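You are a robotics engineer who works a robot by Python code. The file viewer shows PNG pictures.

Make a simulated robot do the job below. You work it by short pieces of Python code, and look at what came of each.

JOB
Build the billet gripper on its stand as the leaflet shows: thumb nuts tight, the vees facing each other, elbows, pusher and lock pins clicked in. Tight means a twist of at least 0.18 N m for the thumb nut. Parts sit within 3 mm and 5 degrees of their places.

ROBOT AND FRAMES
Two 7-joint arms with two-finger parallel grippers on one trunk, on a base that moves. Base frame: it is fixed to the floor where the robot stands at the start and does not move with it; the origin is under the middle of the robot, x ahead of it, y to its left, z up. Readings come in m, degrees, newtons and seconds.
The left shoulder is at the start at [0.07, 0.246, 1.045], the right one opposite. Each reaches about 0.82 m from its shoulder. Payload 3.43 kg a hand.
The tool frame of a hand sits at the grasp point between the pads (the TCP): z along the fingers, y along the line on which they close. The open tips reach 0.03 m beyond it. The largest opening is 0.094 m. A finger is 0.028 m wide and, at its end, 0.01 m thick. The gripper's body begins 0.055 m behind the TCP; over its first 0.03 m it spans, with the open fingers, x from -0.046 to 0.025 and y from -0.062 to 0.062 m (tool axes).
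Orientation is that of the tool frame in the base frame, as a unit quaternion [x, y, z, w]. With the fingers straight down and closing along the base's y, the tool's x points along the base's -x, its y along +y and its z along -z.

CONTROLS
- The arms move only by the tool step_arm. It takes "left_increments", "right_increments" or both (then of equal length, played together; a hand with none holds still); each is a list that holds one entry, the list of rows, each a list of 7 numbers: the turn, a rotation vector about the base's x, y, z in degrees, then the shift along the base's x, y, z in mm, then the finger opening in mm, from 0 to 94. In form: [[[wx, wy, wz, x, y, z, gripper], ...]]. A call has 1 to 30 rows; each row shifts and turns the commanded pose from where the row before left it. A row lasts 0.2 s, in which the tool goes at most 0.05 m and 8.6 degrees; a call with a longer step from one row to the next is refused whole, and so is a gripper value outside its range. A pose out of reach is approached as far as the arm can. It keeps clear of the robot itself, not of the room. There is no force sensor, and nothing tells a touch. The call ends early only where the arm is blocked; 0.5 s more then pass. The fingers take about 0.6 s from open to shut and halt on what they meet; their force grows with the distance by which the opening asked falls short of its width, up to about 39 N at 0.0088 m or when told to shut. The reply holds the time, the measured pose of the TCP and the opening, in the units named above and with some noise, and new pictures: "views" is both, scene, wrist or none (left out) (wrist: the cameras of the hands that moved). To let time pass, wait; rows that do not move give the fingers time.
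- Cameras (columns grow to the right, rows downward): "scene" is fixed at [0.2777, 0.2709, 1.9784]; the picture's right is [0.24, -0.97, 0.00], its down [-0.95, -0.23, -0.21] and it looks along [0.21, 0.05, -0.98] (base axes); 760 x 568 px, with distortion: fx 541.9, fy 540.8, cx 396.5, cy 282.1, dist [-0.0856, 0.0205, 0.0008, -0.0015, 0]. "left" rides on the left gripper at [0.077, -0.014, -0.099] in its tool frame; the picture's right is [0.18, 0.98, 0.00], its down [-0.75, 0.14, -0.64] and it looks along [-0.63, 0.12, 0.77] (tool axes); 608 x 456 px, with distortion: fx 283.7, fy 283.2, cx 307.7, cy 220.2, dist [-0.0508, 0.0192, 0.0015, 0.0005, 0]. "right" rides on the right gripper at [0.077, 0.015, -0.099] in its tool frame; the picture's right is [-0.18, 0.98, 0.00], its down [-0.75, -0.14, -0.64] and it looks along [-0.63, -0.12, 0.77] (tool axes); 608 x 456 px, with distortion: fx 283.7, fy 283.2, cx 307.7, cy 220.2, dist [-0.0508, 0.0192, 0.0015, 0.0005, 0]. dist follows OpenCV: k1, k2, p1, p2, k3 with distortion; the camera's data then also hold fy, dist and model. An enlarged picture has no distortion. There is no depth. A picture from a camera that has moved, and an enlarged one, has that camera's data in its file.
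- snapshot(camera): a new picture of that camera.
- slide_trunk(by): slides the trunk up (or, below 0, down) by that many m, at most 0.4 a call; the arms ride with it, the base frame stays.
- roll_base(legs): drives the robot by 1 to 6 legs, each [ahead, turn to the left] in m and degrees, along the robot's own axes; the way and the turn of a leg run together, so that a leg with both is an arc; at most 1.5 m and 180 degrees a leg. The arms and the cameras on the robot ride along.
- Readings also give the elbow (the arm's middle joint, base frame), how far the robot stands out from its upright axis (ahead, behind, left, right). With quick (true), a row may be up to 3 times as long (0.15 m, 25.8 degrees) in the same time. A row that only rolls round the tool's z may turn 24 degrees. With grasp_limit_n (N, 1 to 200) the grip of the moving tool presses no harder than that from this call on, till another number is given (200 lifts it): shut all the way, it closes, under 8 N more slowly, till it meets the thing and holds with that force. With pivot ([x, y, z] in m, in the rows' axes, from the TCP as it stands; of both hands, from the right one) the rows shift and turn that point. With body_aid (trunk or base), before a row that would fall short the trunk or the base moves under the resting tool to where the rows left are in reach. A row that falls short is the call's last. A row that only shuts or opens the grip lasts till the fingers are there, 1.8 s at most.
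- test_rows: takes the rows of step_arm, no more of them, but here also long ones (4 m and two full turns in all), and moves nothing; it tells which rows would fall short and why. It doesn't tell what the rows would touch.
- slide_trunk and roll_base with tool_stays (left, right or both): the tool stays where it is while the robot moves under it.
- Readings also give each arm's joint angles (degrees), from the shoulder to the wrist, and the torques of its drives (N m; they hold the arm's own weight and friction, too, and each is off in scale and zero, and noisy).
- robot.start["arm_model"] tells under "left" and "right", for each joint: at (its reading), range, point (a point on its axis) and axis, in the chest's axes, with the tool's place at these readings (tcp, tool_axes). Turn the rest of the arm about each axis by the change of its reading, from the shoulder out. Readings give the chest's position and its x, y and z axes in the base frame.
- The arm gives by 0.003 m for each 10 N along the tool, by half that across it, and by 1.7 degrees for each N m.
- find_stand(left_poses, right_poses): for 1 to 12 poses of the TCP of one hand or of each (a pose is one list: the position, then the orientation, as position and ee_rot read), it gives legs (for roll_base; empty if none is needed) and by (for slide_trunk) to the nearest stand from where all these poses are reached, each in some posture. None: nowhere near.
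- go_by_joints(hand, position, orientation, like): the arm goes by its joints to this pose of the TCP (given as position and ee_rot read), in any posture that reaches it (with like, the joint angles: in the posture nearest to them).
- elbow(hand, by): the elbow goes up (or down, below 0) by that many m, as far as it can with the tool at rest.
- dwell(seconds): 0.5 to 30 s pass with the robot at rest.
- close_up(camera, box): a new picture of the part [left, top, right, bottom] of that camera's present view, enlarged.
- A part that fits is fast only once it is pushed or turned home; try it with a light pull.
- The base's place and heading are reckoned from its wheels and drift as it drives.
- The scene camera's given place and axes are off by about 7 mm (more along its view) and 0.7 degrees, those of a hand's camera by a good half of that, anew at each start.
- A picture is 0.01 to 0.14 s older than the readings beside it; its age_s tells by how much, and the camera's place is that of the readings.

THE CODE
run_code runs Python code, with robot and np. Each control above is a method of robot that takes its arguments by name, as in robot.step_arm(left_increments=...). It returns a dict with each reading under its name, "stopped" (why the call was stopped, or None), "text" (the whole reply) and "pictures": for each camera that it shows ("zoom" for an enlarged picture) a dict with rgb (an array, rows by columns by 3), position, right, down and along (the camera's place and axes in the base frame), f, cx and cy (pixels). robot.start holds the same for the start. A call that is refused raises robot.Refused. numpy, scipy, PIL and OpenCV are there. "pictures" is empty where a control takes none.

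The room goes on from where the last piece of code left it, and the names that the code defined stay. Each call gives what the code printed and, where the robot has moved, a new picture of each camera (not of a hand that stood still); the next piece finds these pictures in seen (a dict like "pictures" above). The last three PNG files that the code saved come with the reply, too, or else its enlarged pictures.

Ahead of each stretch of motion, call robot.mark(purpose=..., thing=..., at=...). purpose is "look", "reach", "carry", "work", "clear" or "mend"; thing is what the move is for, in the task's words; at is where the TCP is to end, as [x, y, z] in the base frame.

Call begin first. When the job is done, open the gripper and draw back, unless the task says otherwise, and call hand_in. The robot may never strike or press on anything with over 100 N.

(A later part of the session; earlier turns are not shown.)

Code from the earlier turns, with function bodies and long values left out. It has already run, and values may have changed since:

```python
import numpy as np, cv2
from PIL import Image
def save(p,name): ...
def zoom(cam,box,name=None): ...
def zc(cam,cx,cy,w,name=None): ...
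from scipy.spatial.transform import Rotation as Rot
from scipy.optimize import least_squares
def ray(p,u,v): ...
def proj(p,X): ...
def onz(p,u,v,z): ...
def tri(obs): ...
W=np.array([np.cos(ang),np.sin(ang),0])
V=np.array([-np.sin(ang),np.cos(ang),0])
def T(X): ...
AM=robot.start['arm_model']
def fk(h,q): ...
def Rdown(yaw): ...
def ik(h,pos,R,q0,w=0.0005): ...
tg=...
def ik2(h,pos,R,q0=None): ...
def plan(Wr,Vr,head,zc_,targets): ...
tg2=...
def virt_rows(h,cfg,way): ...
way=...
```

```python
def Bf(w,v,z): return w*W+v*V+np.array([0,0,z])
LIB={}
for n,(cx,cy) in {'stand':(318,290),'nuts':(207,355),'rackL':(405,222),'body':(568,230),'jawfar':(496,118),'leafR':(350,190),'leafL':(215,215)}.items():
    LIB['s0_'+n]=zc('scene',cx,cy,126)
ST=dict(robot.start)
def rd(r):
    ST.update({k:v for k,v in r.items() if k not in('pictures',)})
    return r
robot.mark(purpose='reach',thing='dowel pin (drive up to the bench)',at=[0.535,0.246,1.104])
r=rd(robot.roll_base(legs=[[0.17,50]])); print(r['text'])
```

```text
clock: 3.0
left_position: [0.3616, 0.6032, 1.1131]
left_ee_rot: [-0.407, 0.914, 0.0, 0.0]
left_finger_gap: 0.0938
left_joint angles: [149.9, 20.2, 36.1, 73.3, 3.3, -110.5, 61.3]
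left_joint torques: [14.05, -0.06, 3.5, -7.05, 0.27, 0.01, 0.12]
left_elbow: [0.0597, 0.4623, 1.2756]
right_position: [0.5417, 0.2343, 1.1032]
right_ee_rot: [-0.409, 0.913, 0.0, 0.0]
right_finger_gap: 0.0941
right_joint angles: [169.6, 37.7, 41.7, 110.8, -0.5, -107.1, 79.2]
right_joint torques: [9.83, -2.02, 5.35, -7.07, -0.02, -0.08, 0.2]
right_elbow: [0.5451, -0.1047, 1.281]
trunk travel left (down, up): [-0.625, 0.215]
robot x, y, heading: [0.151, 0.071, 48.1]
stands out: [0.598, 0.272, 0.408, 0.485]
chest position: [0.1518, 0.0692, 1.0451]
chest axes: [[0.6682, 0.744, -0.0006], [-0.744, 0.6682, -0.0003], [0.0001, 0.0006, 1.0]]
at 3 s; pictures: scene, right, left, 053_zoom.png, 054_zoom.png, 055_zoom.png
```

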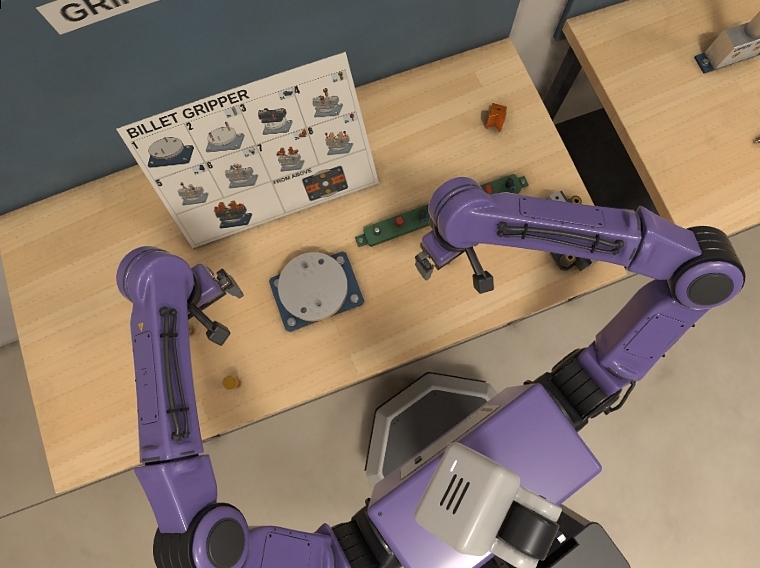

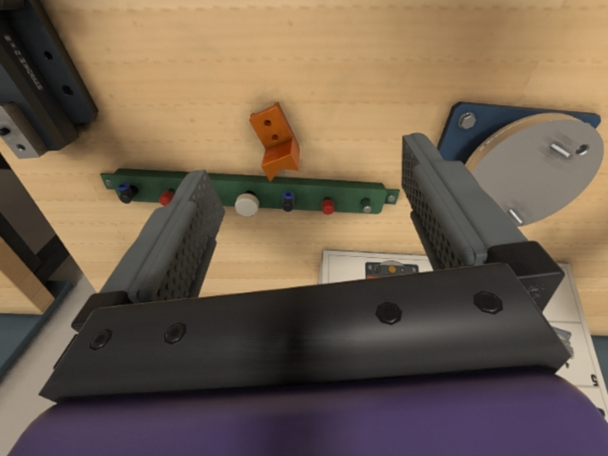

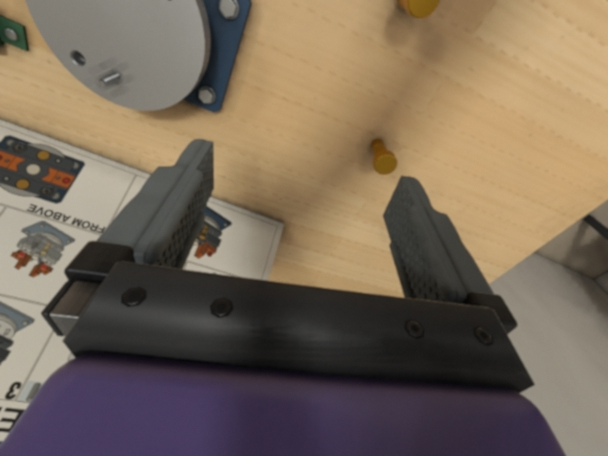

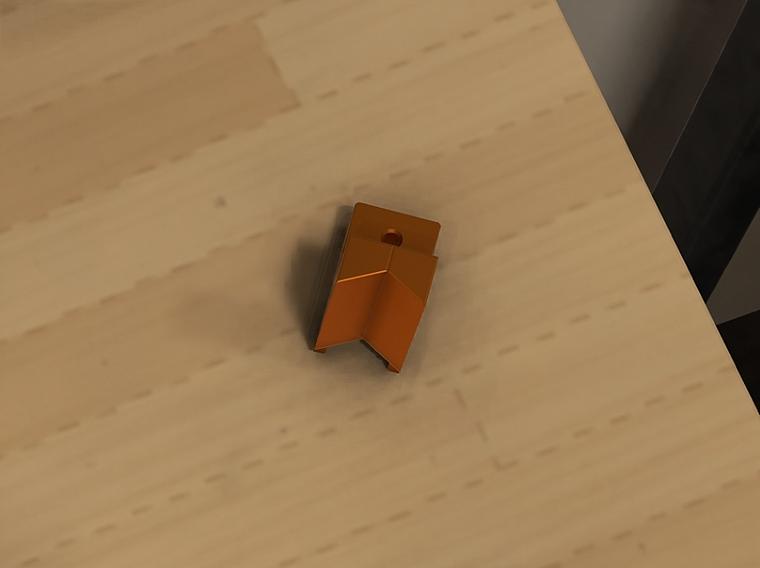

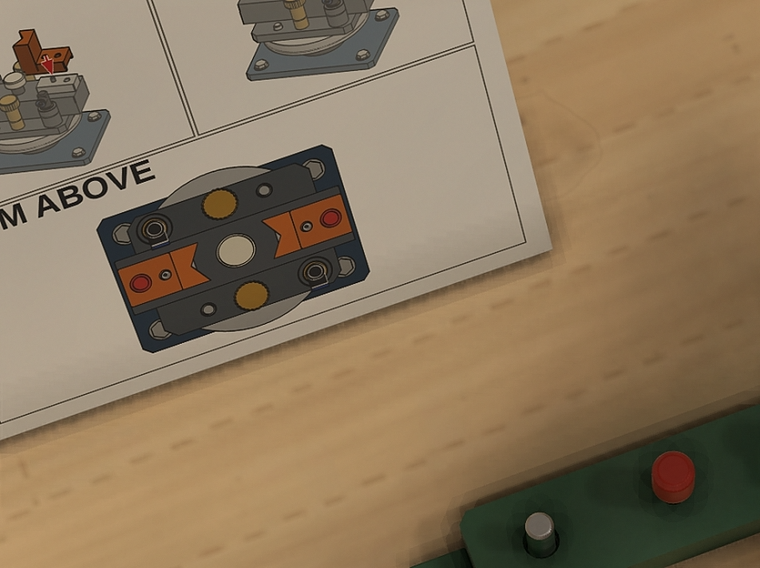

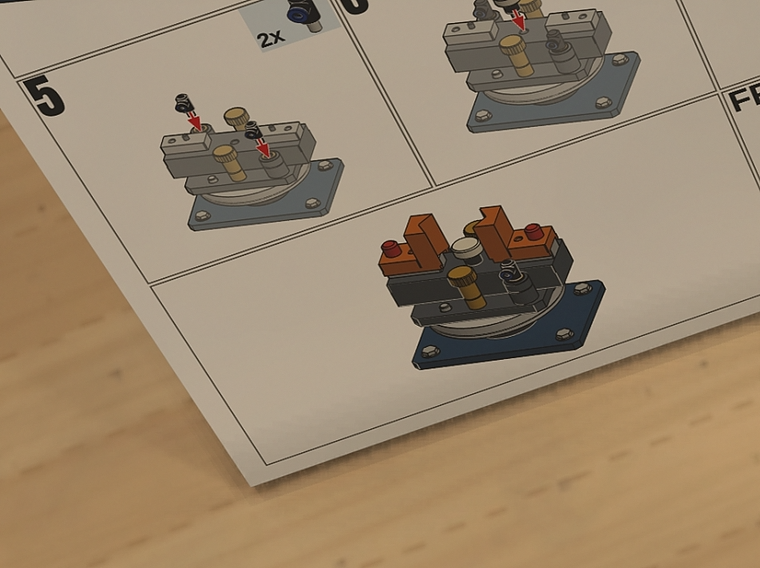

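```python
import time
def survey(cam,box,zoomf=4,F=None):
    # tile close-ups and stitch them to one pinhole picture
    w0,h0=(760,568) if cam=='scene' else (608,456)
    tw,th=w0/zoomf,h0/zoomf
    l,t,r_,b=box
    nx=max(1,int(np.ceil((r_-l-tw)/(tw*0.88)))+1); ny=max(1,int(np.ceil((b-t-th)/(th*0.88)))+1)
    tiles=[]
    for y in np.linspace(t,max(t,b-th),ny):
        for x in np.linspace(l,max(l,r_-tw),nx):
            tiles.append(zoom(cam,[int(x),int(y),int(min(w0,x+tw)),int(min(h0,y+th))]))
    F=F or float(np.median([p['f'] for p in tiles]))
    ext=np.array([[(0-p['cx'])/p['f'],(0-p['cy'])/p['f'],(p['rgb'].shape[1]-1-p['cx'])/p['f'],(p['rgb'].shape[0]-1-p['cy'])/p['f']] for p in tiles])
    x0,y0=ext[:,0].min(),ext[:,1].min(); x1,y1=ext[:,2].max(),ext[:,3].max()
    Wd,Hd=int((x1-x0)*F)+1,int((y1-y0)*F)+1; cx,cy=-x0*F,-y0*F
    acc=np.zeros((Hd,Wd,3),np.float32); wt=np.zeros((Hd,Wd),np.float32)
    for p in tiles:
        s=F/p['f']; M=np.array([[s,0,cx-s*p['cx']],[0,s,cy-s*p['cy']]])
        h,w=p['rgb'].shape[:2]
        m=np.minimum(np.minimum(np.arange(w),np.arange(w)[::-1])[None,:],np.minimum(np.arange(h),np.arange(h)[::-1])[:,None]).clip(0,25).astype(np.float32)
        mm=cv2.warpAffine(m,M,(Wd,Hd)); acc+=cv2.warpAffine(p['rgb'].astype(np.float32),M,(Wd,Hd),flags=cv2.INTER_CUBIC,borderMode=cv2.BORDER_REPLICATE)*mm[...,None]; wt+=mm
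    out=dict(tiles[0]); out.update(rgb=(acc/np.maximum(wt,1e-3)[...,None]).clip(0,255).astype(np.uint8),f=F,cx=cx,cy=cy,cam=cam)
    out['npos']=np.array([p['position'] for p in tiles]).std(0)
    if cam!='scene':
        out['tcp']=np.array(ST[cam+'_position']); out['quat']=np.array(ST[cam+'_ee_rot']); out['gap']=ST[cam+'_finger_gap']; out['q']=np.array(ST[cam+'_joint angles'])
    return out
t0=time.time()
IM={}
IM['r1']=survey('right',[0,0,608,300],4); print(time.time()-t0, IM['r1']['rgb'].shape, IM['r1']['npos'])
IM['l1']=survey('left',[0,0,608,300],4)
for k in ['r1','l1']:
    p=IM[k]; R=Rot.from_quat(p['quat']).as_matrix(); print(k,p['position'],R.T@(p['position']-p['tcp']),R.T@p['right'],R.T@p['down'],R.T@p['along'])
Image.fromarray(IM['r1']['rgb']).resize((1400,int(1400*IM['r1']['rgb'].shape[0]/IM['r1']['rgb'].shape[1]))).save('a.png')
Image.fromarray(IM['l1']['rgb']).resize((1400,int(1400*IM['l1']['rgb'].shape[0]/IM['l1']['rgb'].shape[1]))).save('b.png')
```

```text
12.879261016845703 (1184, 2392, 3) [0. 0. 0.]
r1 [0.4792 0.1852 1.202 ] [ 0.0782  0.014  -0.0988] [-0.1858  0.9826 -0.0006] [-0.7534 -0.1429 -0.6418] [-0.6307 -0.1187  0.7669]
l1 [0.3217 0.5375 1.2123] [ 0.0755 -0.0143 -0.0992] [0.1848 0.9828 0.    ] [-0.755   0.1421 -0.6402] [-0.6292  0.1183  0.7682]
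at 3 s; pictures: a.png, b.png
```

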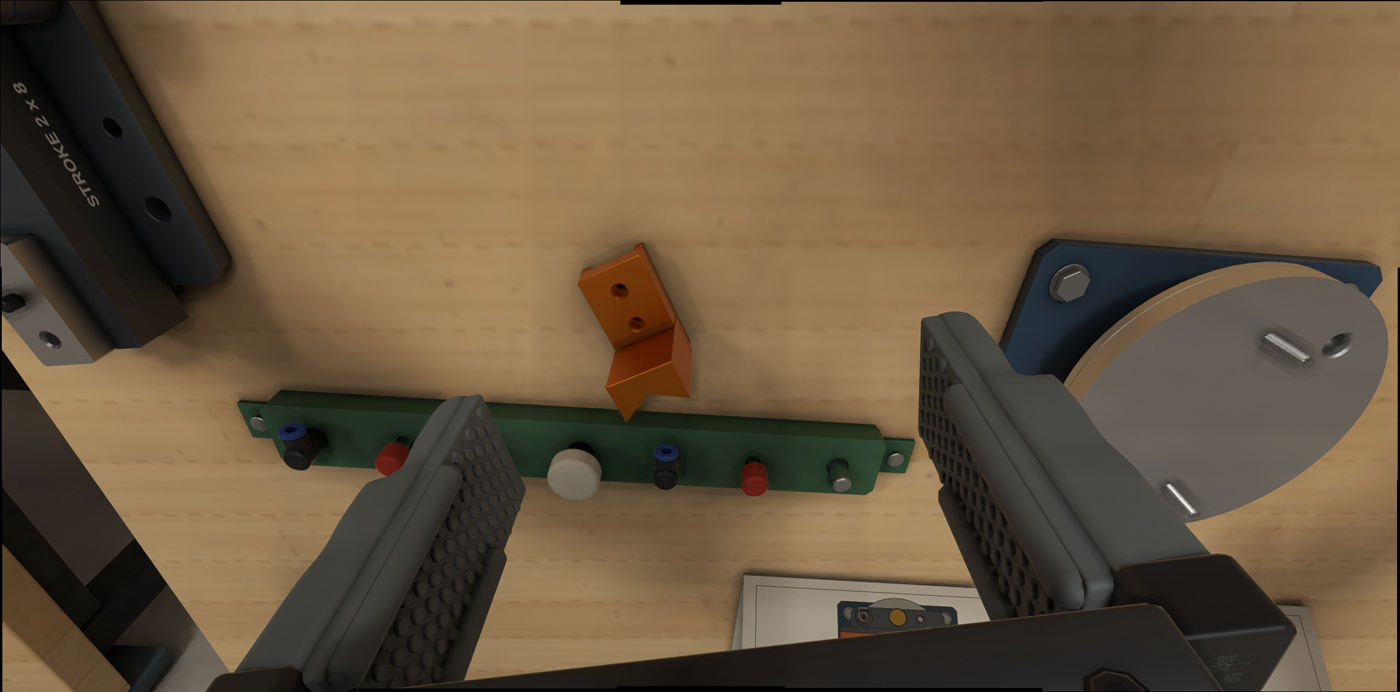

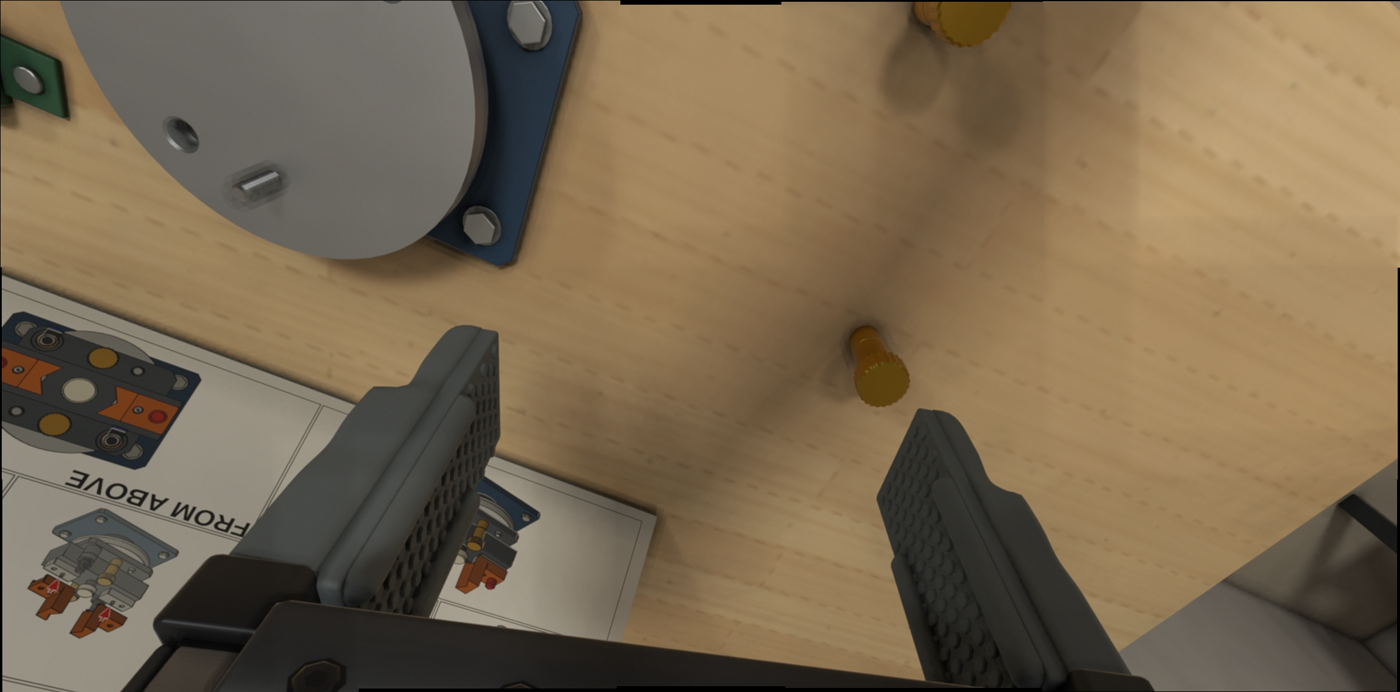

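```python
for c in ['left','right']: print(c,seen[c]['position'],seen[c]['along'],IM[c[0]+'1']['position'],IM[c[0]+'1']['along'])
LIB['s1_rackR']=zc('scene',490,190,126)
robot.mark(purpose='reach',thing='dowel pin (working height of the trunk)',at=[0.542,0.234,1.203])
r=rd(robot.slide_trunk(by=0.10)); print(r['text'])
IM['r2']=survey('right',[0,0,608,300],4)
IM['l2']=survey('left',[0,0,608,300],4)
for k in ['r2','l2']:
    p=IM[k]; R=Rot.from_quat(p['quat']).as_matrix(); print(k,p['position'],p['along'],R.T@(p['position']-p['tcp']),R.T@p['right'],R.T@p['down'],R.T@p['along'])
def show(p,name,w=1400):
    Image.fromarray(p['rgb']).resize((w,int(w*p['rgb'].shape[0]/p['rgb'].shape[1]))).save(name)
show(IM['r2'],'a.png'); show(IM['l2'],'b.png')
```

```text
left [0.3217 0.5375 1.2123] [ 0.333   0.5468 -0.7682] [0.3217 0.5375 1.2123] [ 0.333   0.5468 -0.7682]
right [0.4792 0.1852 1.202 ] [ 0.5085  0.3916 -0.7669] [0.4792 0.1852 1.202 ] [ 0.5085  0.3916 -0.7669]
clock: 4.9
left_position: [0.3621, 0.6047, 1.2117]
left_ee_rot: [-0.407, 0.914, 0.0, 0.0]
left_finger_gap: 0.0938
left_joint angles: [149.9, 20.1, 36.0, 73.3, 3.4, -110.5, 61.3]
left_joint torques: [14.87, -0.43, 3.43, -7.44, 0.35, -0.15, 0.18]
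left_elbow: [0.0568, 0.4581, 1.3721]
right_position: [0.5414, 0.2329, 1.202]
right_ee_rot: [-0.409, 0.913, 0.0, 0.0]
right_finger_gap: 0.0941
right_joint angles: [169.6, 37.6, 41.7, 110.8, -0.5, -107.1, 79.2]
right_joint torques: [9.78, -3.05, 5.7, -7.55, -0.01, -0.08, 0.18]
right_elbow: [0.5472, -0.1045, 1.3769]
trunk travel left (down, up): [-0.725, 0.115]
robot x, y, heading: [0.151, 0.071, 48.1]
stands out: [0.598, 0.272, 0.407, 0.486]
chest position: [0.1519, 0.0698, 1.1454]
chest axes: [[0.6682, 0.744, -0.0003], [-0.744, 0.6682, 0.0001], [0.0003, 0.0002, 1.0]]
r2 [0.4785 0.1843 1.3024] [ 0.5079  0.3921 -0.767 ] [ 0.0781  0.0146 -0.1004] [-0.186   0.9826 -0.0018] [-0.7534 -0.1437 -0.6417] [-0.6307 -0.118   0.767 ]
l2 [0.323  0.5367 1.3125] [ 0.3319  0.5497 -0.7666] [ 0.0767 -0.0164 -0.1008] [ 0.1877  0.9822 -0.0008] [-0.7531  0.1433 -0.6421] [-0.6306  0.1211  0.7666]
at 5 s; pictures: scene, right, left, a.png, b.png
```

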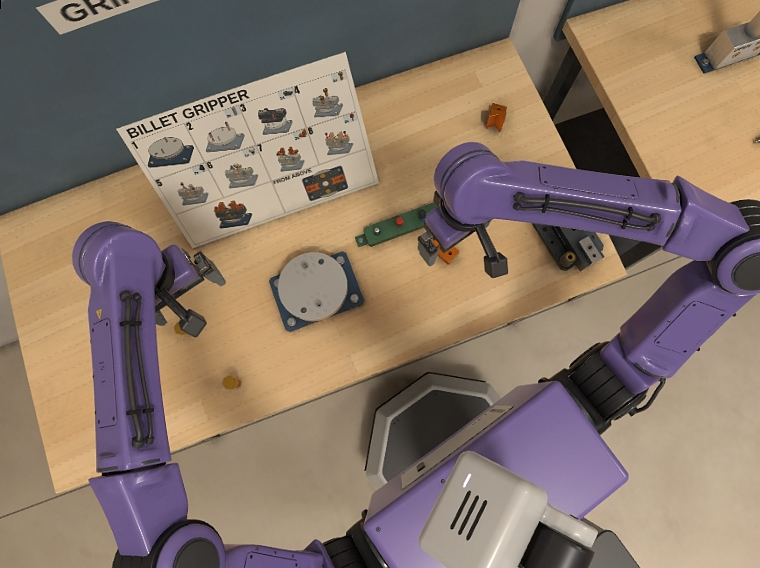

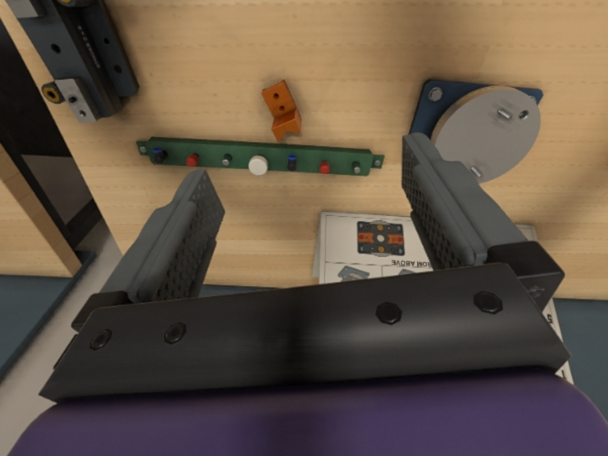

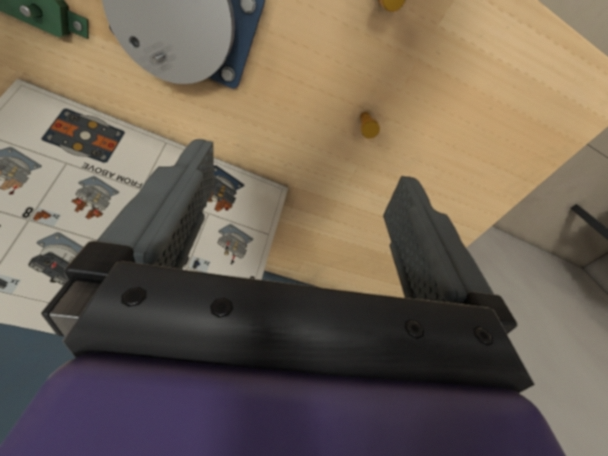

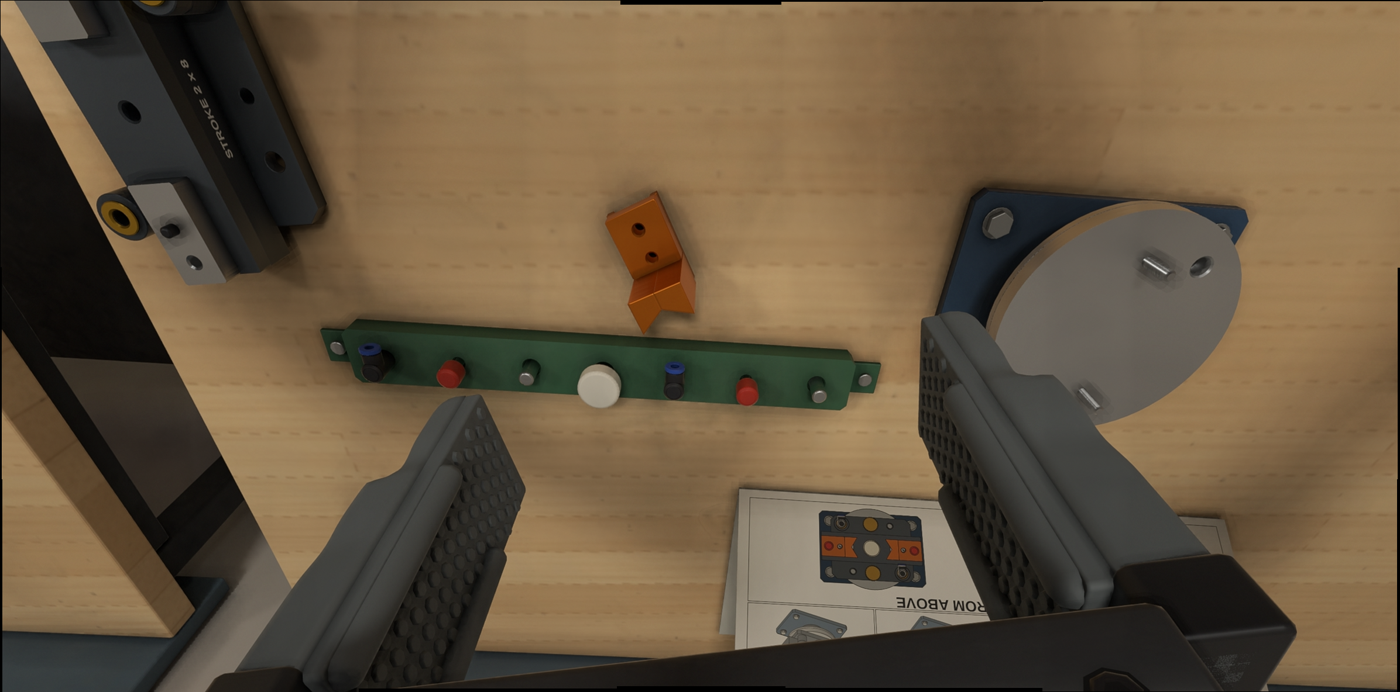

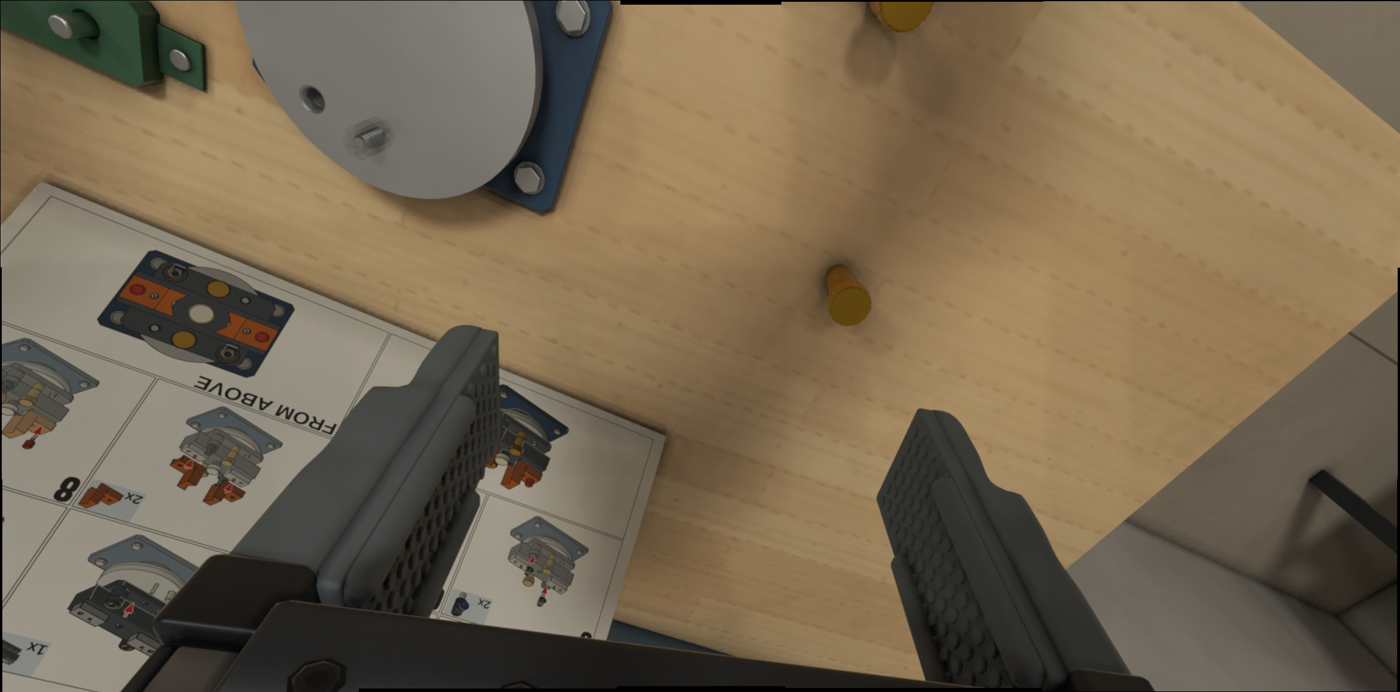

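```python
t0=time.time()
IM['s2']=survey('scene',[60,60,640,460],4); print(time.time()-t0,IM['s2']['rgb'].shape)
ang=np.radians(34.3); W=np.array([np.cos(ang),np.sin(ang),0]); V=np.array([-np.sin(ang),np.cos(ang),0])
RT=np.array([W,V,[0,0,1.]])  # base->table
def T(X): return np.asarray(X)@RT.T
def B(X): return np.asarray(X)@RT
def camT(p):  # reported camera pose in table axes: R (cam->table), t
    R=RT@np.array([p['right'],p['down'],p['along']]).T
    U,_,Vt=np.linalg.svd(R); return U@Vt, RT@np.array(p['position'])
def pj(p,X,pose=None):
    R,t=pose if pose is not None else p['pose']
    c=(np.asarray(X,float)-t)@R
    return np.stack([p['cx']+p['f']*c[...,0]/c[...,2],p['cy']+p['f']*c[...,1]/c[...,2]],-1)
def rayT(p,uv,pose=None):
    R,t=pose if pose is not None else p['pose']
    uv=np.asarray(uv,float)
    d=np.stack([(uv[...,0]-p['cx'])/p['f'],(uv[...,1]-p['cy'])/p['f'],np.ones(uv.shape[:-1])],-1)@R.T
    return t,d
def bp(p,uv,z,pose=None):
    t,d=rayT(p,uv,pose); return t+d*((z-t[2])/d[...,2])[...,None]
for k in IM: IM[k]['pose']=camT(IM[k])
RES=0.0005; W0,W1,V0,V1=0.44,1.0,-0.49,0.62
gw=W1-np.arange(int((W1-W0)/RES))*RES; gv=V1-np.arange(int((V1-V0)/RES))*RES
GV,GW=np.meshgrid(gv,gw)
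def ortho(p,z):
    X=np.stack([GW,GV,np.full_like(GW,z)],-1); R,t=p['pose']
    c=(X-t)@R; ok=c[...,2]>0.02; c[...,2]=np.maximum(c[...,2],0.02)
    u=(p['cx']+p['f']*c[...,0]/c[...,2]).astype(np.float32); v=(p['cy']+p['f']*c[...,1]/c[...,2]).astype(np.float32)
    img=p['rgb']; sc=p['f']*RES/max(0.05,(t[2]-z)*1.2)
    if sc>1.3: img=cv2.GaussianBlur(img,(0,0),sc*0.4)
    o=cv2.remap(img,u,v,cv2.INTER_LINEAR); o[~ok]=0
    return o
def woodhp(o):
    f=cv2.GaussianBlur(o.astype(np.float32),(0,0),1.2)+1
    rg=f[...,0]/f[...,1]; gb=f[...,1]/f[...,2]
    m=((rg>1.12)&(rg<1.5)&(gb>1.18)&(gb<1.85)&(f[...,0]>70)).astype(np.uint8)
    m=cv2.erode(m,np.ones((11,11),np.uint8)).astype(np.float32)
    g=np.log(f.sum(2)); lo=cv2.GaussianBlur(g*m,(0,0),5)/np.maximum(cv2.GaussianBlur(m,(0,0),5),1e-3)
    return ((g-lo)*m).clip(-0.04,0.04),m
ZT=0.885
hs=[woodhp(ortho(IM[k],ZT))[0] for k in ['s2','r2']]
Image.fromarray((np.vstack(hs)*4000+128).clip(0,255).astype(np.uint8)).resize((1400,1412)).save('a.png')
```

```text
20.499341249465942 (1623, 2341, 3)
at 5 s; pictures: a.png
```

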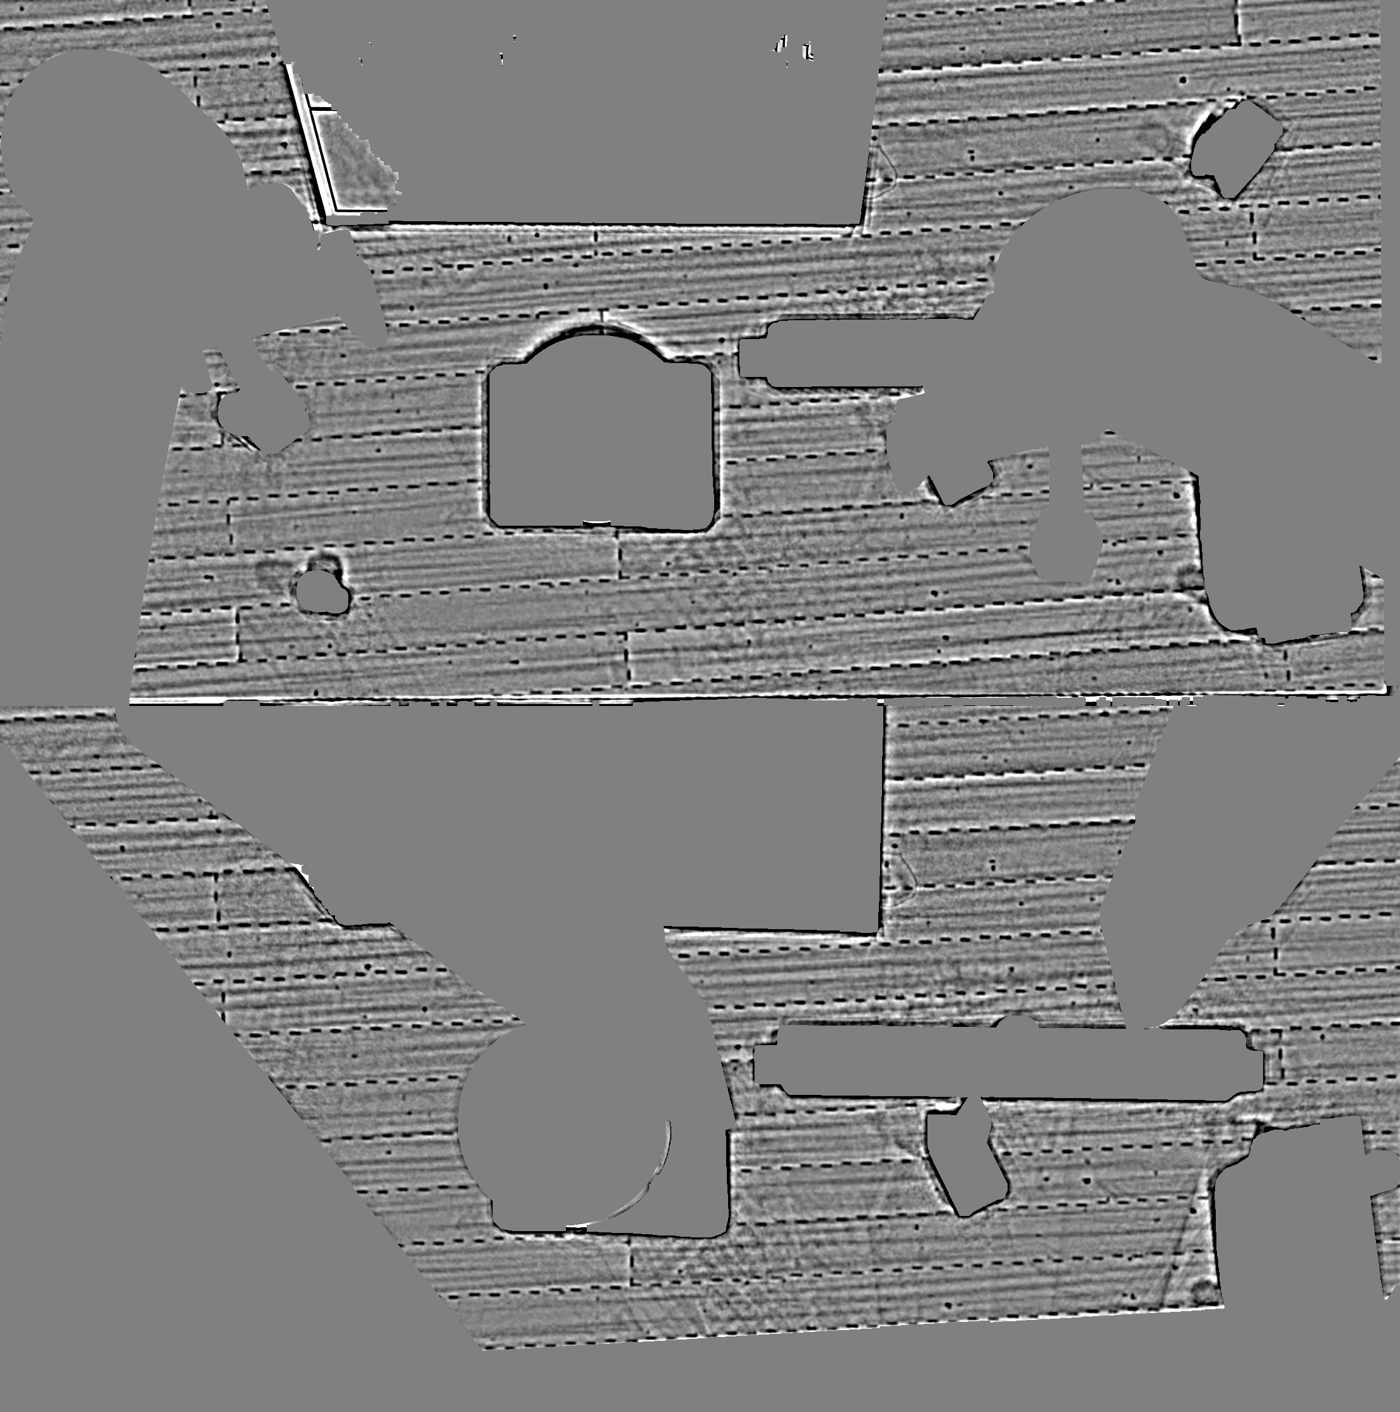

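```python
def mkhp(p):
    h,m=woodhp(ortho(p,ZT)); m2=cv2.erode(m,np.ones((9,9),np.uint8))
    return (h*m2).astype(np.float32),m2
def match(A,Bq,half=24,srch=8,step=30,minv=0.8,minc=0.55):
    ha,ma=A; hb,mb=Bq; out=[]
    both=cv2.blur(ma*mb,(2*half+1,2*half+1))
    for i in range(half+srch,ha.shape[0]-half-srch,step):
        for j in range(half+srch,ha.shape[1]-half-srch,step):
            if both[i,j]<minv: continue
            t=ha[i-half:i+half+1,j-half:j+half+1]; s=hb[i-half-srch:i+half+srch+1,j-half-srch:j+half+srch+1]
            if t.std()<1e-4: continue
            c=cv2.matchTemplate(s,t,cv2.TM_CCOEFF_NORMED); a,b=np.unravel_index(c.argmax(),c.shape)
            if c[a,b]<minc or min(a,b)<1 or max(a,b)>2*srch-1: continue
            n=c[a-1:a+2,b-1:b+2].astype(float)
            g=np.array([(n[2,1]-n[0,1])/2,(n[1,2]-n[1,0])/2]); H=np.array([[n[2,1]+n[0,1]-2*n[1,1],(n[2,2]+n[0,0]-n[2,0]-n[0,2])/4],[0,n[1,2]+n[1,0]-2*n[1,1]]]); H[1,0]=H[0,1]
            ev=np.linalg.eigvalsh(-H)
            if ev[0]<0.004: continue
            d=-np.linalg.solve(H,g)
            if np.abs(d).max()>1.2: continue
            di,dj=a-srch+d[0],b-srch+d[1]
            sg=np.sqrt(max(1-c[a,b],0.05)/np.diag(-H))*0.1+0.06   # mm
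            out.append([W1-i*RES,V1-j*RES,W1-(i+di)*RES,V1-(j+dj)*RES,sg[0],sg[1],c[a,b]])
    return np.array(out).reshape(-1,7)
TIES={}
def tie(a,b,HP,**kw):
    m=match(HP[a],HP[b],**kw)
    if len(m)<6: TIES.pop((a,b),None); return m
    z=np.full((len(m),1),ZT)
    TIES[(a,b)]=(pj(IM[a],np.hstack([m[:,:2],z])),pj(IM[b],np.hstack([m[:,2:4],z])),m[:,4:6])
    return m
HP={k:mkhp(IM[k]) for k in IM}
for k in ['r1','r2','l1','l2']:
    m=tie('s2',k,HP,half=50,srch=50,step=50,minv=0.75,minc=0.45)
    d=(m[:,2:4]-m[:,:2])*1000; print(k,len(m),np.median(d,0),np.percentile(d,[10,90],axis=0).T)
# nominal hand-eye from the readings
def toolT(p): return RT@Rot.from_quat(p['quat']).as_matrix(), RT@p['tcp']
HE0={}
for h,sg in [('right',1),('left',-1)]:
    al=np.array([-0.6305,-0.1186*sg,0.7670]); rt=np.array([-0.1855*sg,0.9826,0]); al/=np.linalg.norm(al); rt-=al*(rt@al); rt/=np.linalg.norm(rt)
    HE0[h]=(np.array([rt,np.cross(al,rt),al]).T,np.array([0.077,0.0146 if h=='right' else -0.0144,-0.0992]))
def tool_meas(p):
    Rc,tc=camT(p); Rh,th=HE0[p['cam']]; R=Rc@Rh.T; t=tc-R@th
    if 'tcp' in p:
        R2,t2=toolT(p); t=(t+t2)/2; R=Rot.from_rotvec(Rot.from_matrix(R2@R.T).as_rotvec()*0.5).as_matrix()@R
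    return R,t
HE={h:HE0[h] for h in HE0}
PTS={}  # name -> list of (view,u,v)
P3={}
def dpose(pose,x): return Rot.from_rotvec(x[:3]*1e-3).as_matrix()@pose[0], pose[1]+x[3:]*1e-3
def pdiff(a,b): return np.r_[Rot.from_matrix(a[0]@b[0].T).as_rotvec(),a[1]-b[1]]*1000
def comp(a,b): return a[0]@b[0], a[1]+a[0]@b[1]
def inv(a): return a[0].T,-a[0].T@a[1]
def gid(k): return IM[k].get('grp','scene' if IM[k].get('cam')=='scene' else k)
def triT(obs,poses=None):
    A=np.zeros((3,3));b=np.zeros(3);L=[]
    for k,u,v in obs:
        o,d=rayT(IM[k],[u,v],None if poses is None else poses[gid(k)]); d=d/np.linalg.norm(d)
        w=1.0 if IM[k].get('cam')!='scene' else 0.6
        M=(np.eye(3)-np.outer(d,d))*w; A+=M@M;b+=M@M@o;L.append((o,M))
    X=np.linalg.solve(A,b)
    return X,np.array([M@(X-o)*1000 for o,M in L])
EXTRA=[]
def BA(verbose=True):
    global ZT,HE
    G={}
    for k in IM:
        if any(k in ab for ab in TIES) or any(o[0]==k for obs in PTS.values() for o in obs): G.setdefault(gid(k),k)
    gs=list(G); P0={g:IM[G[g]]['pose'] for g in gs}
    TM={g:tool_meas(IM[G[g]]) for g in gs if g!='scene' and not IM[G[g]].get('free')}
    sc0=camT(IM['s2']); HEc=dict(HE); z0=ZT
    def unp(x):
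        return {g:dpose(P0[g],x[6*i:6*i+6]) for i,g in enumerate(gs)},{'right':dpose(HEc['right'],x[-13:-7]),'left':dpose(HEc['left'],x[-7:-1])},z0+x[-1]*1e-3
    def f(x,parts=False):
        P,he,z=unp(x); r=[]
        for (a,b),(ua,ub,sg) in TIES.items():
            e=((bp(IM[a],ua,z,P[gid(a)])-bp(IM[b],ub,z,P[gid(b)]))[:,:2]*1000/sg).ravel()
            r.append(np.sign(e)*np.sqrt(np.log1p(e*e)))
        n=len(r)
        for nm,obs in PTS.items():
            if len(obs)>1: r.append(triT(obs,P)[1].ravel()/0.2)
        for g in TM:
            e=pdiff(comp(P[g],inv(he[IM[G[g]]['cam']])),TM[g]); r.append(e/np.array([1.3,1.3,1.3,0.55,0.55,0.55]))
        for h in he: r.append(pdiff(he[h],HE0[h])/np.array([5,5,5,2.5,2.5,2.5]))
        r.append(pdiff(P['scene'],sc0)/np.array([12,12,25,12,12,12]))
        for fn in EXTRA: r.append(fn(P,he,z))
        return r if parts else np.concatenate(r)
    s=least_squares(f,np.zeros(6*len(gs)+13),method='lm',diff_step=None,max_nfev=40*(6*len(gs)+13))
    P,HE,ZT=unp(s.x)
    for k in IM:
        if gid(k) in P: IM[k]['pose']=P[gid(k)]
    for nm,obs in PTS.items():
        if len(obs)>1: P3[nm]=triT(obs)[0]
    if verbose:
        C=np.linalg.inv(s.jac.T@s.jac); sd=np.sqrt(np.diag(C))
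        print('ZT',round(ZT,5),'+-',sd[-1].round(2))
        print('HE right',pdiff(HE['right'],HE0['right']).round(2),sd[-13:-7].round(2)); print('HE left',pdiff(HE['left'],HE0['left']).round(2),sd[-7:-1].round(2))
        print('scene',pdiff(P['scene'],sc0).round(1))
        for g in TM: print(' ',g,pdiff(comp(P[g],inv(HE[IM[G[g]]['cam']])),TM[g]).round(2))
        print({f'{a}-{b}':(len(ua),float(np.median(np.linalg.norm(bp(IM[a],ua,ZT)-bp(IM[b],ub,ZT),axis=1))*1000).__round__(2)) for (a,b),(ua,ub,sg) in TIES.items()})
for ab in TIES: TIES[ab]=(TIES[ab][0],TIES[ab][1],TIES[ab][2]*6)
BA()
for it,kw in enumerate([dict(half=30,srch=10,step=40),dict(half=24,srch=5,step=36)]):
    HP={k:mkhp(IM[k]) for k in IM}
    ks=list(IM)
    for i,a in enumerate(ks):
        for b in ks[i+1:]:
            TIES.pop((b,a),None); tie(a,b,HP,**kw)
    BA()
```

```text
r1 107 [ -2.6987 -12.8466] [[ -6.4614  -0.3744]
 [-16.9284 -10.3346]]
r2 155 [ -2.4409 -11.7805] [[ -6.4501   3.0089]
 [-17.227   -8.1623]]
l1 78 [  9.3671 -10.9796] [[  1.5884  12.8002]
 [-13.3303  -8.4067]]
l2 94 [ 10.2784 -10.2491] [[  3.0755  13.8898]
 [-13.0809  10.735 ]]
ZT 0.8829 +- 2.71
HE right [ 2.51  0.86  8.57 -1.55  0.13  2.02] [1.57 1.95 3.31 1.92 2.03 1.83]
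HE left [ 6.08  2.04 -1.04  1.53  0.15 -1.85] [2.19 2.51 3.36 1.93 2.04 1.83]
scene [ -0.7  -0.  -23.9   1.1  -6.4   3.7]
  r1 [-0.2   0.04 -0.23 -0.38 -0.09  0.01]
  l1 [ 0.1  -0.67  0.43  0.42  0.16  0.05]
  r2 [ 0.01 -0.03 -0.35  0.45  0.12 -0.11]
  l2 [-0.54  0.7  -0.37 -0.49 -0.18  0.04]
{'s2-r1': (107, 0.13), 's2-r2': (155, 0.16), 's2-l1': (78, 0.21), 's2-l2': (94, 0.19)}
ZT 0.88686 +- 2.5
HE right [ 3.04  1.14  5.9  -2.79  1.69  1.64] [0.91 0.92 3.31 1.89 1.95 1.77]
HE left [ 6.31  2.27 -3.72  2.83 -1.45 -1.79] [0.92 0.94 3.32 1.89 1.95 1.77]
scene [ -2.1  -0.  -21.2   2.6  -5.4  -3.4]
  r1 [-0.06 -0.36 -0.23 -0.5  -0.15  0.42]
  l1 [ 0.19 -0.74  0.94  0.43  0.1   0.47]
  r2 [-0.22  0.42 -0.21  0.61  0.26 -0.5 ]
  l2 [-0.6   0.75 -0.67 -0.54 -0.2  -0.38]
{'r1-l1': (34, 0.14), 'r1-r2': (277, 0.1), 'r1-l2': (41, 0.11), 'r1-s2': (196, 0.1), 'l1-r2': (113, 0.08), 'l1-l2': (302, 0.08), 'l1-s2': (139, 0.1), 'r2-l2': (130, 0.11), 'r2-s2': (292, 0.09), 'l2-s2': (173, 0.08)}
ZT 0.88928 +- 2.5
HE right [ 3.    1.23  5.77 -3.28  2.72  1.47] [0.91 0.92 3.29 1.89 1.95 1.77]
HE left [ 6.42  2.22 -3.81  3.36 -2.49 -1.81] [0.92 0.93 3.3  1.89 1.95 1.77]
scene [ -2.3   0.2 -21.1   3.8  -5.1  -7.8]
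  r1 [-0.06 -0.35 -0.24 -0.5  -0.12  0.74]
  l1 [ 0.28 -0.7   0.99  0.44  0.04  0.78]
  r2 [-0.24  0.42 -0.22  0.62  0.29 -0.81]
  l2 [-0.66  0.71 -0.69 -0.57 -0.2  -0.7 ]
{'r1-l1': (47, 0.13), 'r1-r2': (377, 0.12), 'r1-l2': (60, 0.13), 'r1-s2': (270, 0.11), 'l1-r2': (141, 0.1), 'l1-l2': (376, 0.1), 'l1-s2': (177, 0.11), 'r2-l2': (174, 0.12), 'r2-s2': (398, 0.1), 'l2-s2': (232, 0.11)}
at 5 s; pictures: none, as the robot has not moved
```

```python
def crop(p,cx,cy,w,h=None,s=None,pts=None,curves=None,gain=1.0,grid=True,gamma=1.0):
    h=h or w; s=s or 700/w
    x0,y0=int(cx-w/2),int(cy-h/2)
    M=np.array([[s,0,-s*x0],[0,s,-s*y0]])
    im=cv2.warpAffine(p['rgb'],M,(int(w*s),int(h*s)),flags=cv2.INTER_CUBIC)
    im=(255*((im.astype(np.float32)*gain/255).clip(0,1)**gamma)).astype(np.uint8).copy()
    if grid:
        st=[k for k in (10,20,50,100,200,500) if k*s>=55][0]
        for x in range((x0//st+1)*st,x0+int(w),st):
            X=int(round((x-x0)*s)); cv2.line(im,(X,0),(X,8),(255,255,0),1); cv2.putText(im,str(x),(X-16,21),0,0.4,(255,255,0),1)
        for y in range((y0//st+1)*st,y0+int(h),st):
            Y=int(round((y-y0)*s)); cv2.line(im,(0,Y),(8,Y),(255,255,0),1); cv2.putText(im,str(y),(10,Y+4),0,0.4,(255,255,0),1)
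    if pts is not None:
        for q in np.array(pts).reshape(-1,2):
            X,Y=int(round((q[0]-x0)*s)),int(round((q[1]-y0)*s)); cv2.drawMarker(im,(X,Y),(0,255,0),cv2.MARKER_CROSS,9,1)
    cols=[(0,255,0),(0,255,255),(255,0,255),(255,255,0),(255,80,80)]
    for n,c in enumerate(curves or []):
        col=cols[0]
        if isinstance(c,tuple): c,col=c[0],cols[c[1]]
        for q in np.array(c):
            X,Y=int(round((q[0]-x0)*s)),int(round((q[1]-y0)*s))
            if 0<=X<im.shape[1] and 0<=Y<im.shape[0]: im[Y,X]=col
    global LASTCROP; LASTCROP=(x0,y0,s)
    return im
def sv(name,*ims,cols=None):
    cols=cols or len(ims); H=max(i.shape[0] for i in ims); Wd=max(i.shape[1] for i in ims)
    rows=int(np.ceil(len(ims)/cols)); out=np.zeros((H*rows,Wd*cols,3),np.uint8)
    for n,i in enumerate(ims): out[n//cols*H:n//cols*H+i.shape[0],n%cols*Wd:n%cols*Wd+i.shape[1]]=i
    Image.fromarray(out).save(name)
p=IM['r1']; print(p['f'],p['cx'],p['cy'])
sv('a.png',crop(p,825,825,350,gain=2),crop(p,1650,675,350,gain=2))
p=IM['l1']; print(p['f'],p['cx'],p['cy'])
sv('b.png',crop(p,825,675,350,gain=2),crop(p,1575,825,350,gain=2))
```

```text
1074.9 1212.2712733064745 869.8502108123304
1074.9 1212.2712733064745 869.8502108123304
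at 5 s; pictures: a.png, b.png
```

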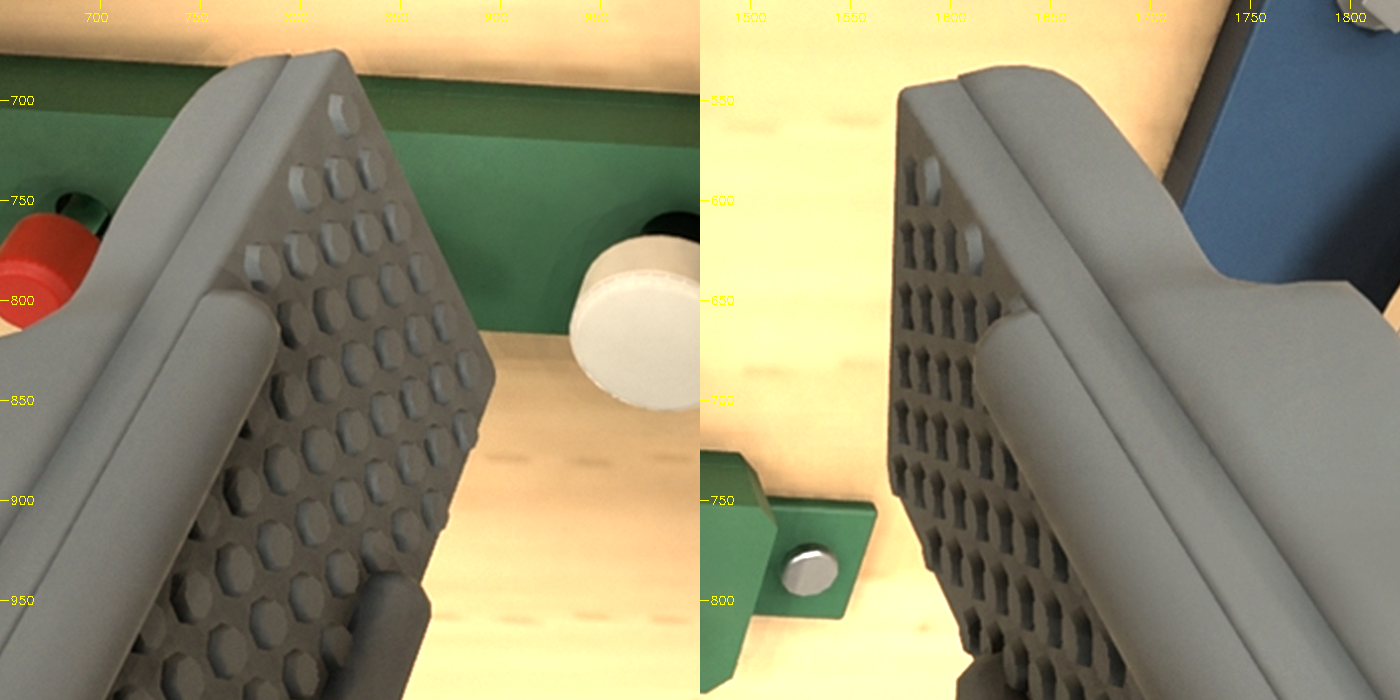

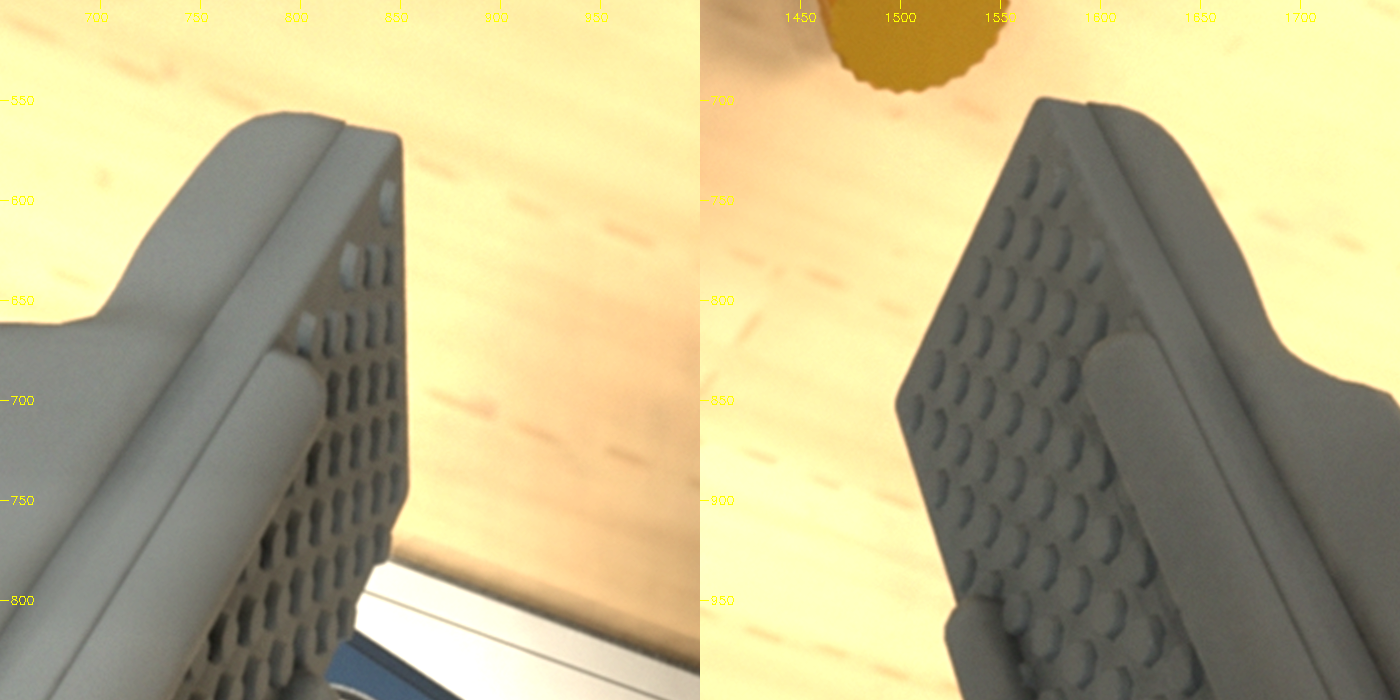

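```python
FING={'right':[],'left':[]}   # (view, side(y sign), xsign, u, v)
FING['right']+=[('r1',-1,1,820.5,673.5),('r1',-1,-1,898.5,838),('r1',1,1,1574.5,544),('r1',1,-1,1568.7,742)]
FING['left']+=[('l1',-1,1,850.5,567.5),('l1',-1,-1,854,746),('l1',1,1,1570,698),('l1',1,-1,1497.5,852.5)]
for h in FING:
    for k,sy,sx,u,v in FING[h]:
        p=IM[k]; t,d=rayT(p,[u,v],HE[h]); y=sy*p['gap']/2
        print(h,sy,sx,(t+d*(y-t[1])/d[1])*1000, pj(p,[sx*.014,y,.03],HE[h])-[u,v])
    def f(x):
        he=dpose(HE[h],x[:6])
        r=[pj(IM[k],[sx*x[6]*1e-3,sy*(IM[k]['gap']/2+x[7]*1e-3),.03],he)-[u,v] for k,sy,sx,u,v in FING[h]]
        return np.r_[np.ravel(r)/1.5,x[:3]/[1,1,3.3],(x[6]-14)/1,x[7]/0.7]
    s=least_squares(f,np.r_[np.zeros(6),14,0]); print(h,s.x,s.fun.round(1),pdiff(dpose(HE[h],s.x[:6]),HE0[h]))
```

```text
right -1 1 [ 14.1905 -47.05    27.0205] [ 6.9011 -9.9328]
right -1 -1 [-13.4362 -47.05    26.5807] [  6.5804 -11.1939]
right 1 1 [18.4808 47.05   16.7106] [-28.4699  -9.7531]
right 1 -1 [-8.3904 47.05   17.3775] [-23.5479 -16.4841]
right [ 0.4148  0.0169 -6.9397 -1.5963 -2.0862  6.4285 13.7956  0.0294] [-0.3  0.1  0.6  1.5 -0.1  0.  -0.1 -1.5  0.4  0.  -2.1 -0.2  0. ] [ 3.4234  1.2369 -1.1669 -4.8718  0.6333  7.897 ]
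left -1 1 [ 24.2018 -46.9      9.8238] [43.142   7.5378]
left -1 -1 [  0.9374 -46.9      9.4632] [39.1188  7.2132]
left 1 1 [12.6363 46.9    31.9573] [ 7.4    -1.1192]
left 1 -1 [-16.1259  46.9     32.14  ] [ 7.5724 -1.8288]
left [ 0.1972 -0.0048 -3.2886 -3.4146  3.6476  5.7935 13.3857  0.0858] [-0.1 -0.   0.   0.8 -0.1 -0.1  0.2 -0.7  0.2 -0.  -1.  -0.6  0.1] [ 6.6233  2.2087 -7.0971 -0.0582  1.1612  3.9863]
at 5 s; pictures: none, as the robot has not moved
```

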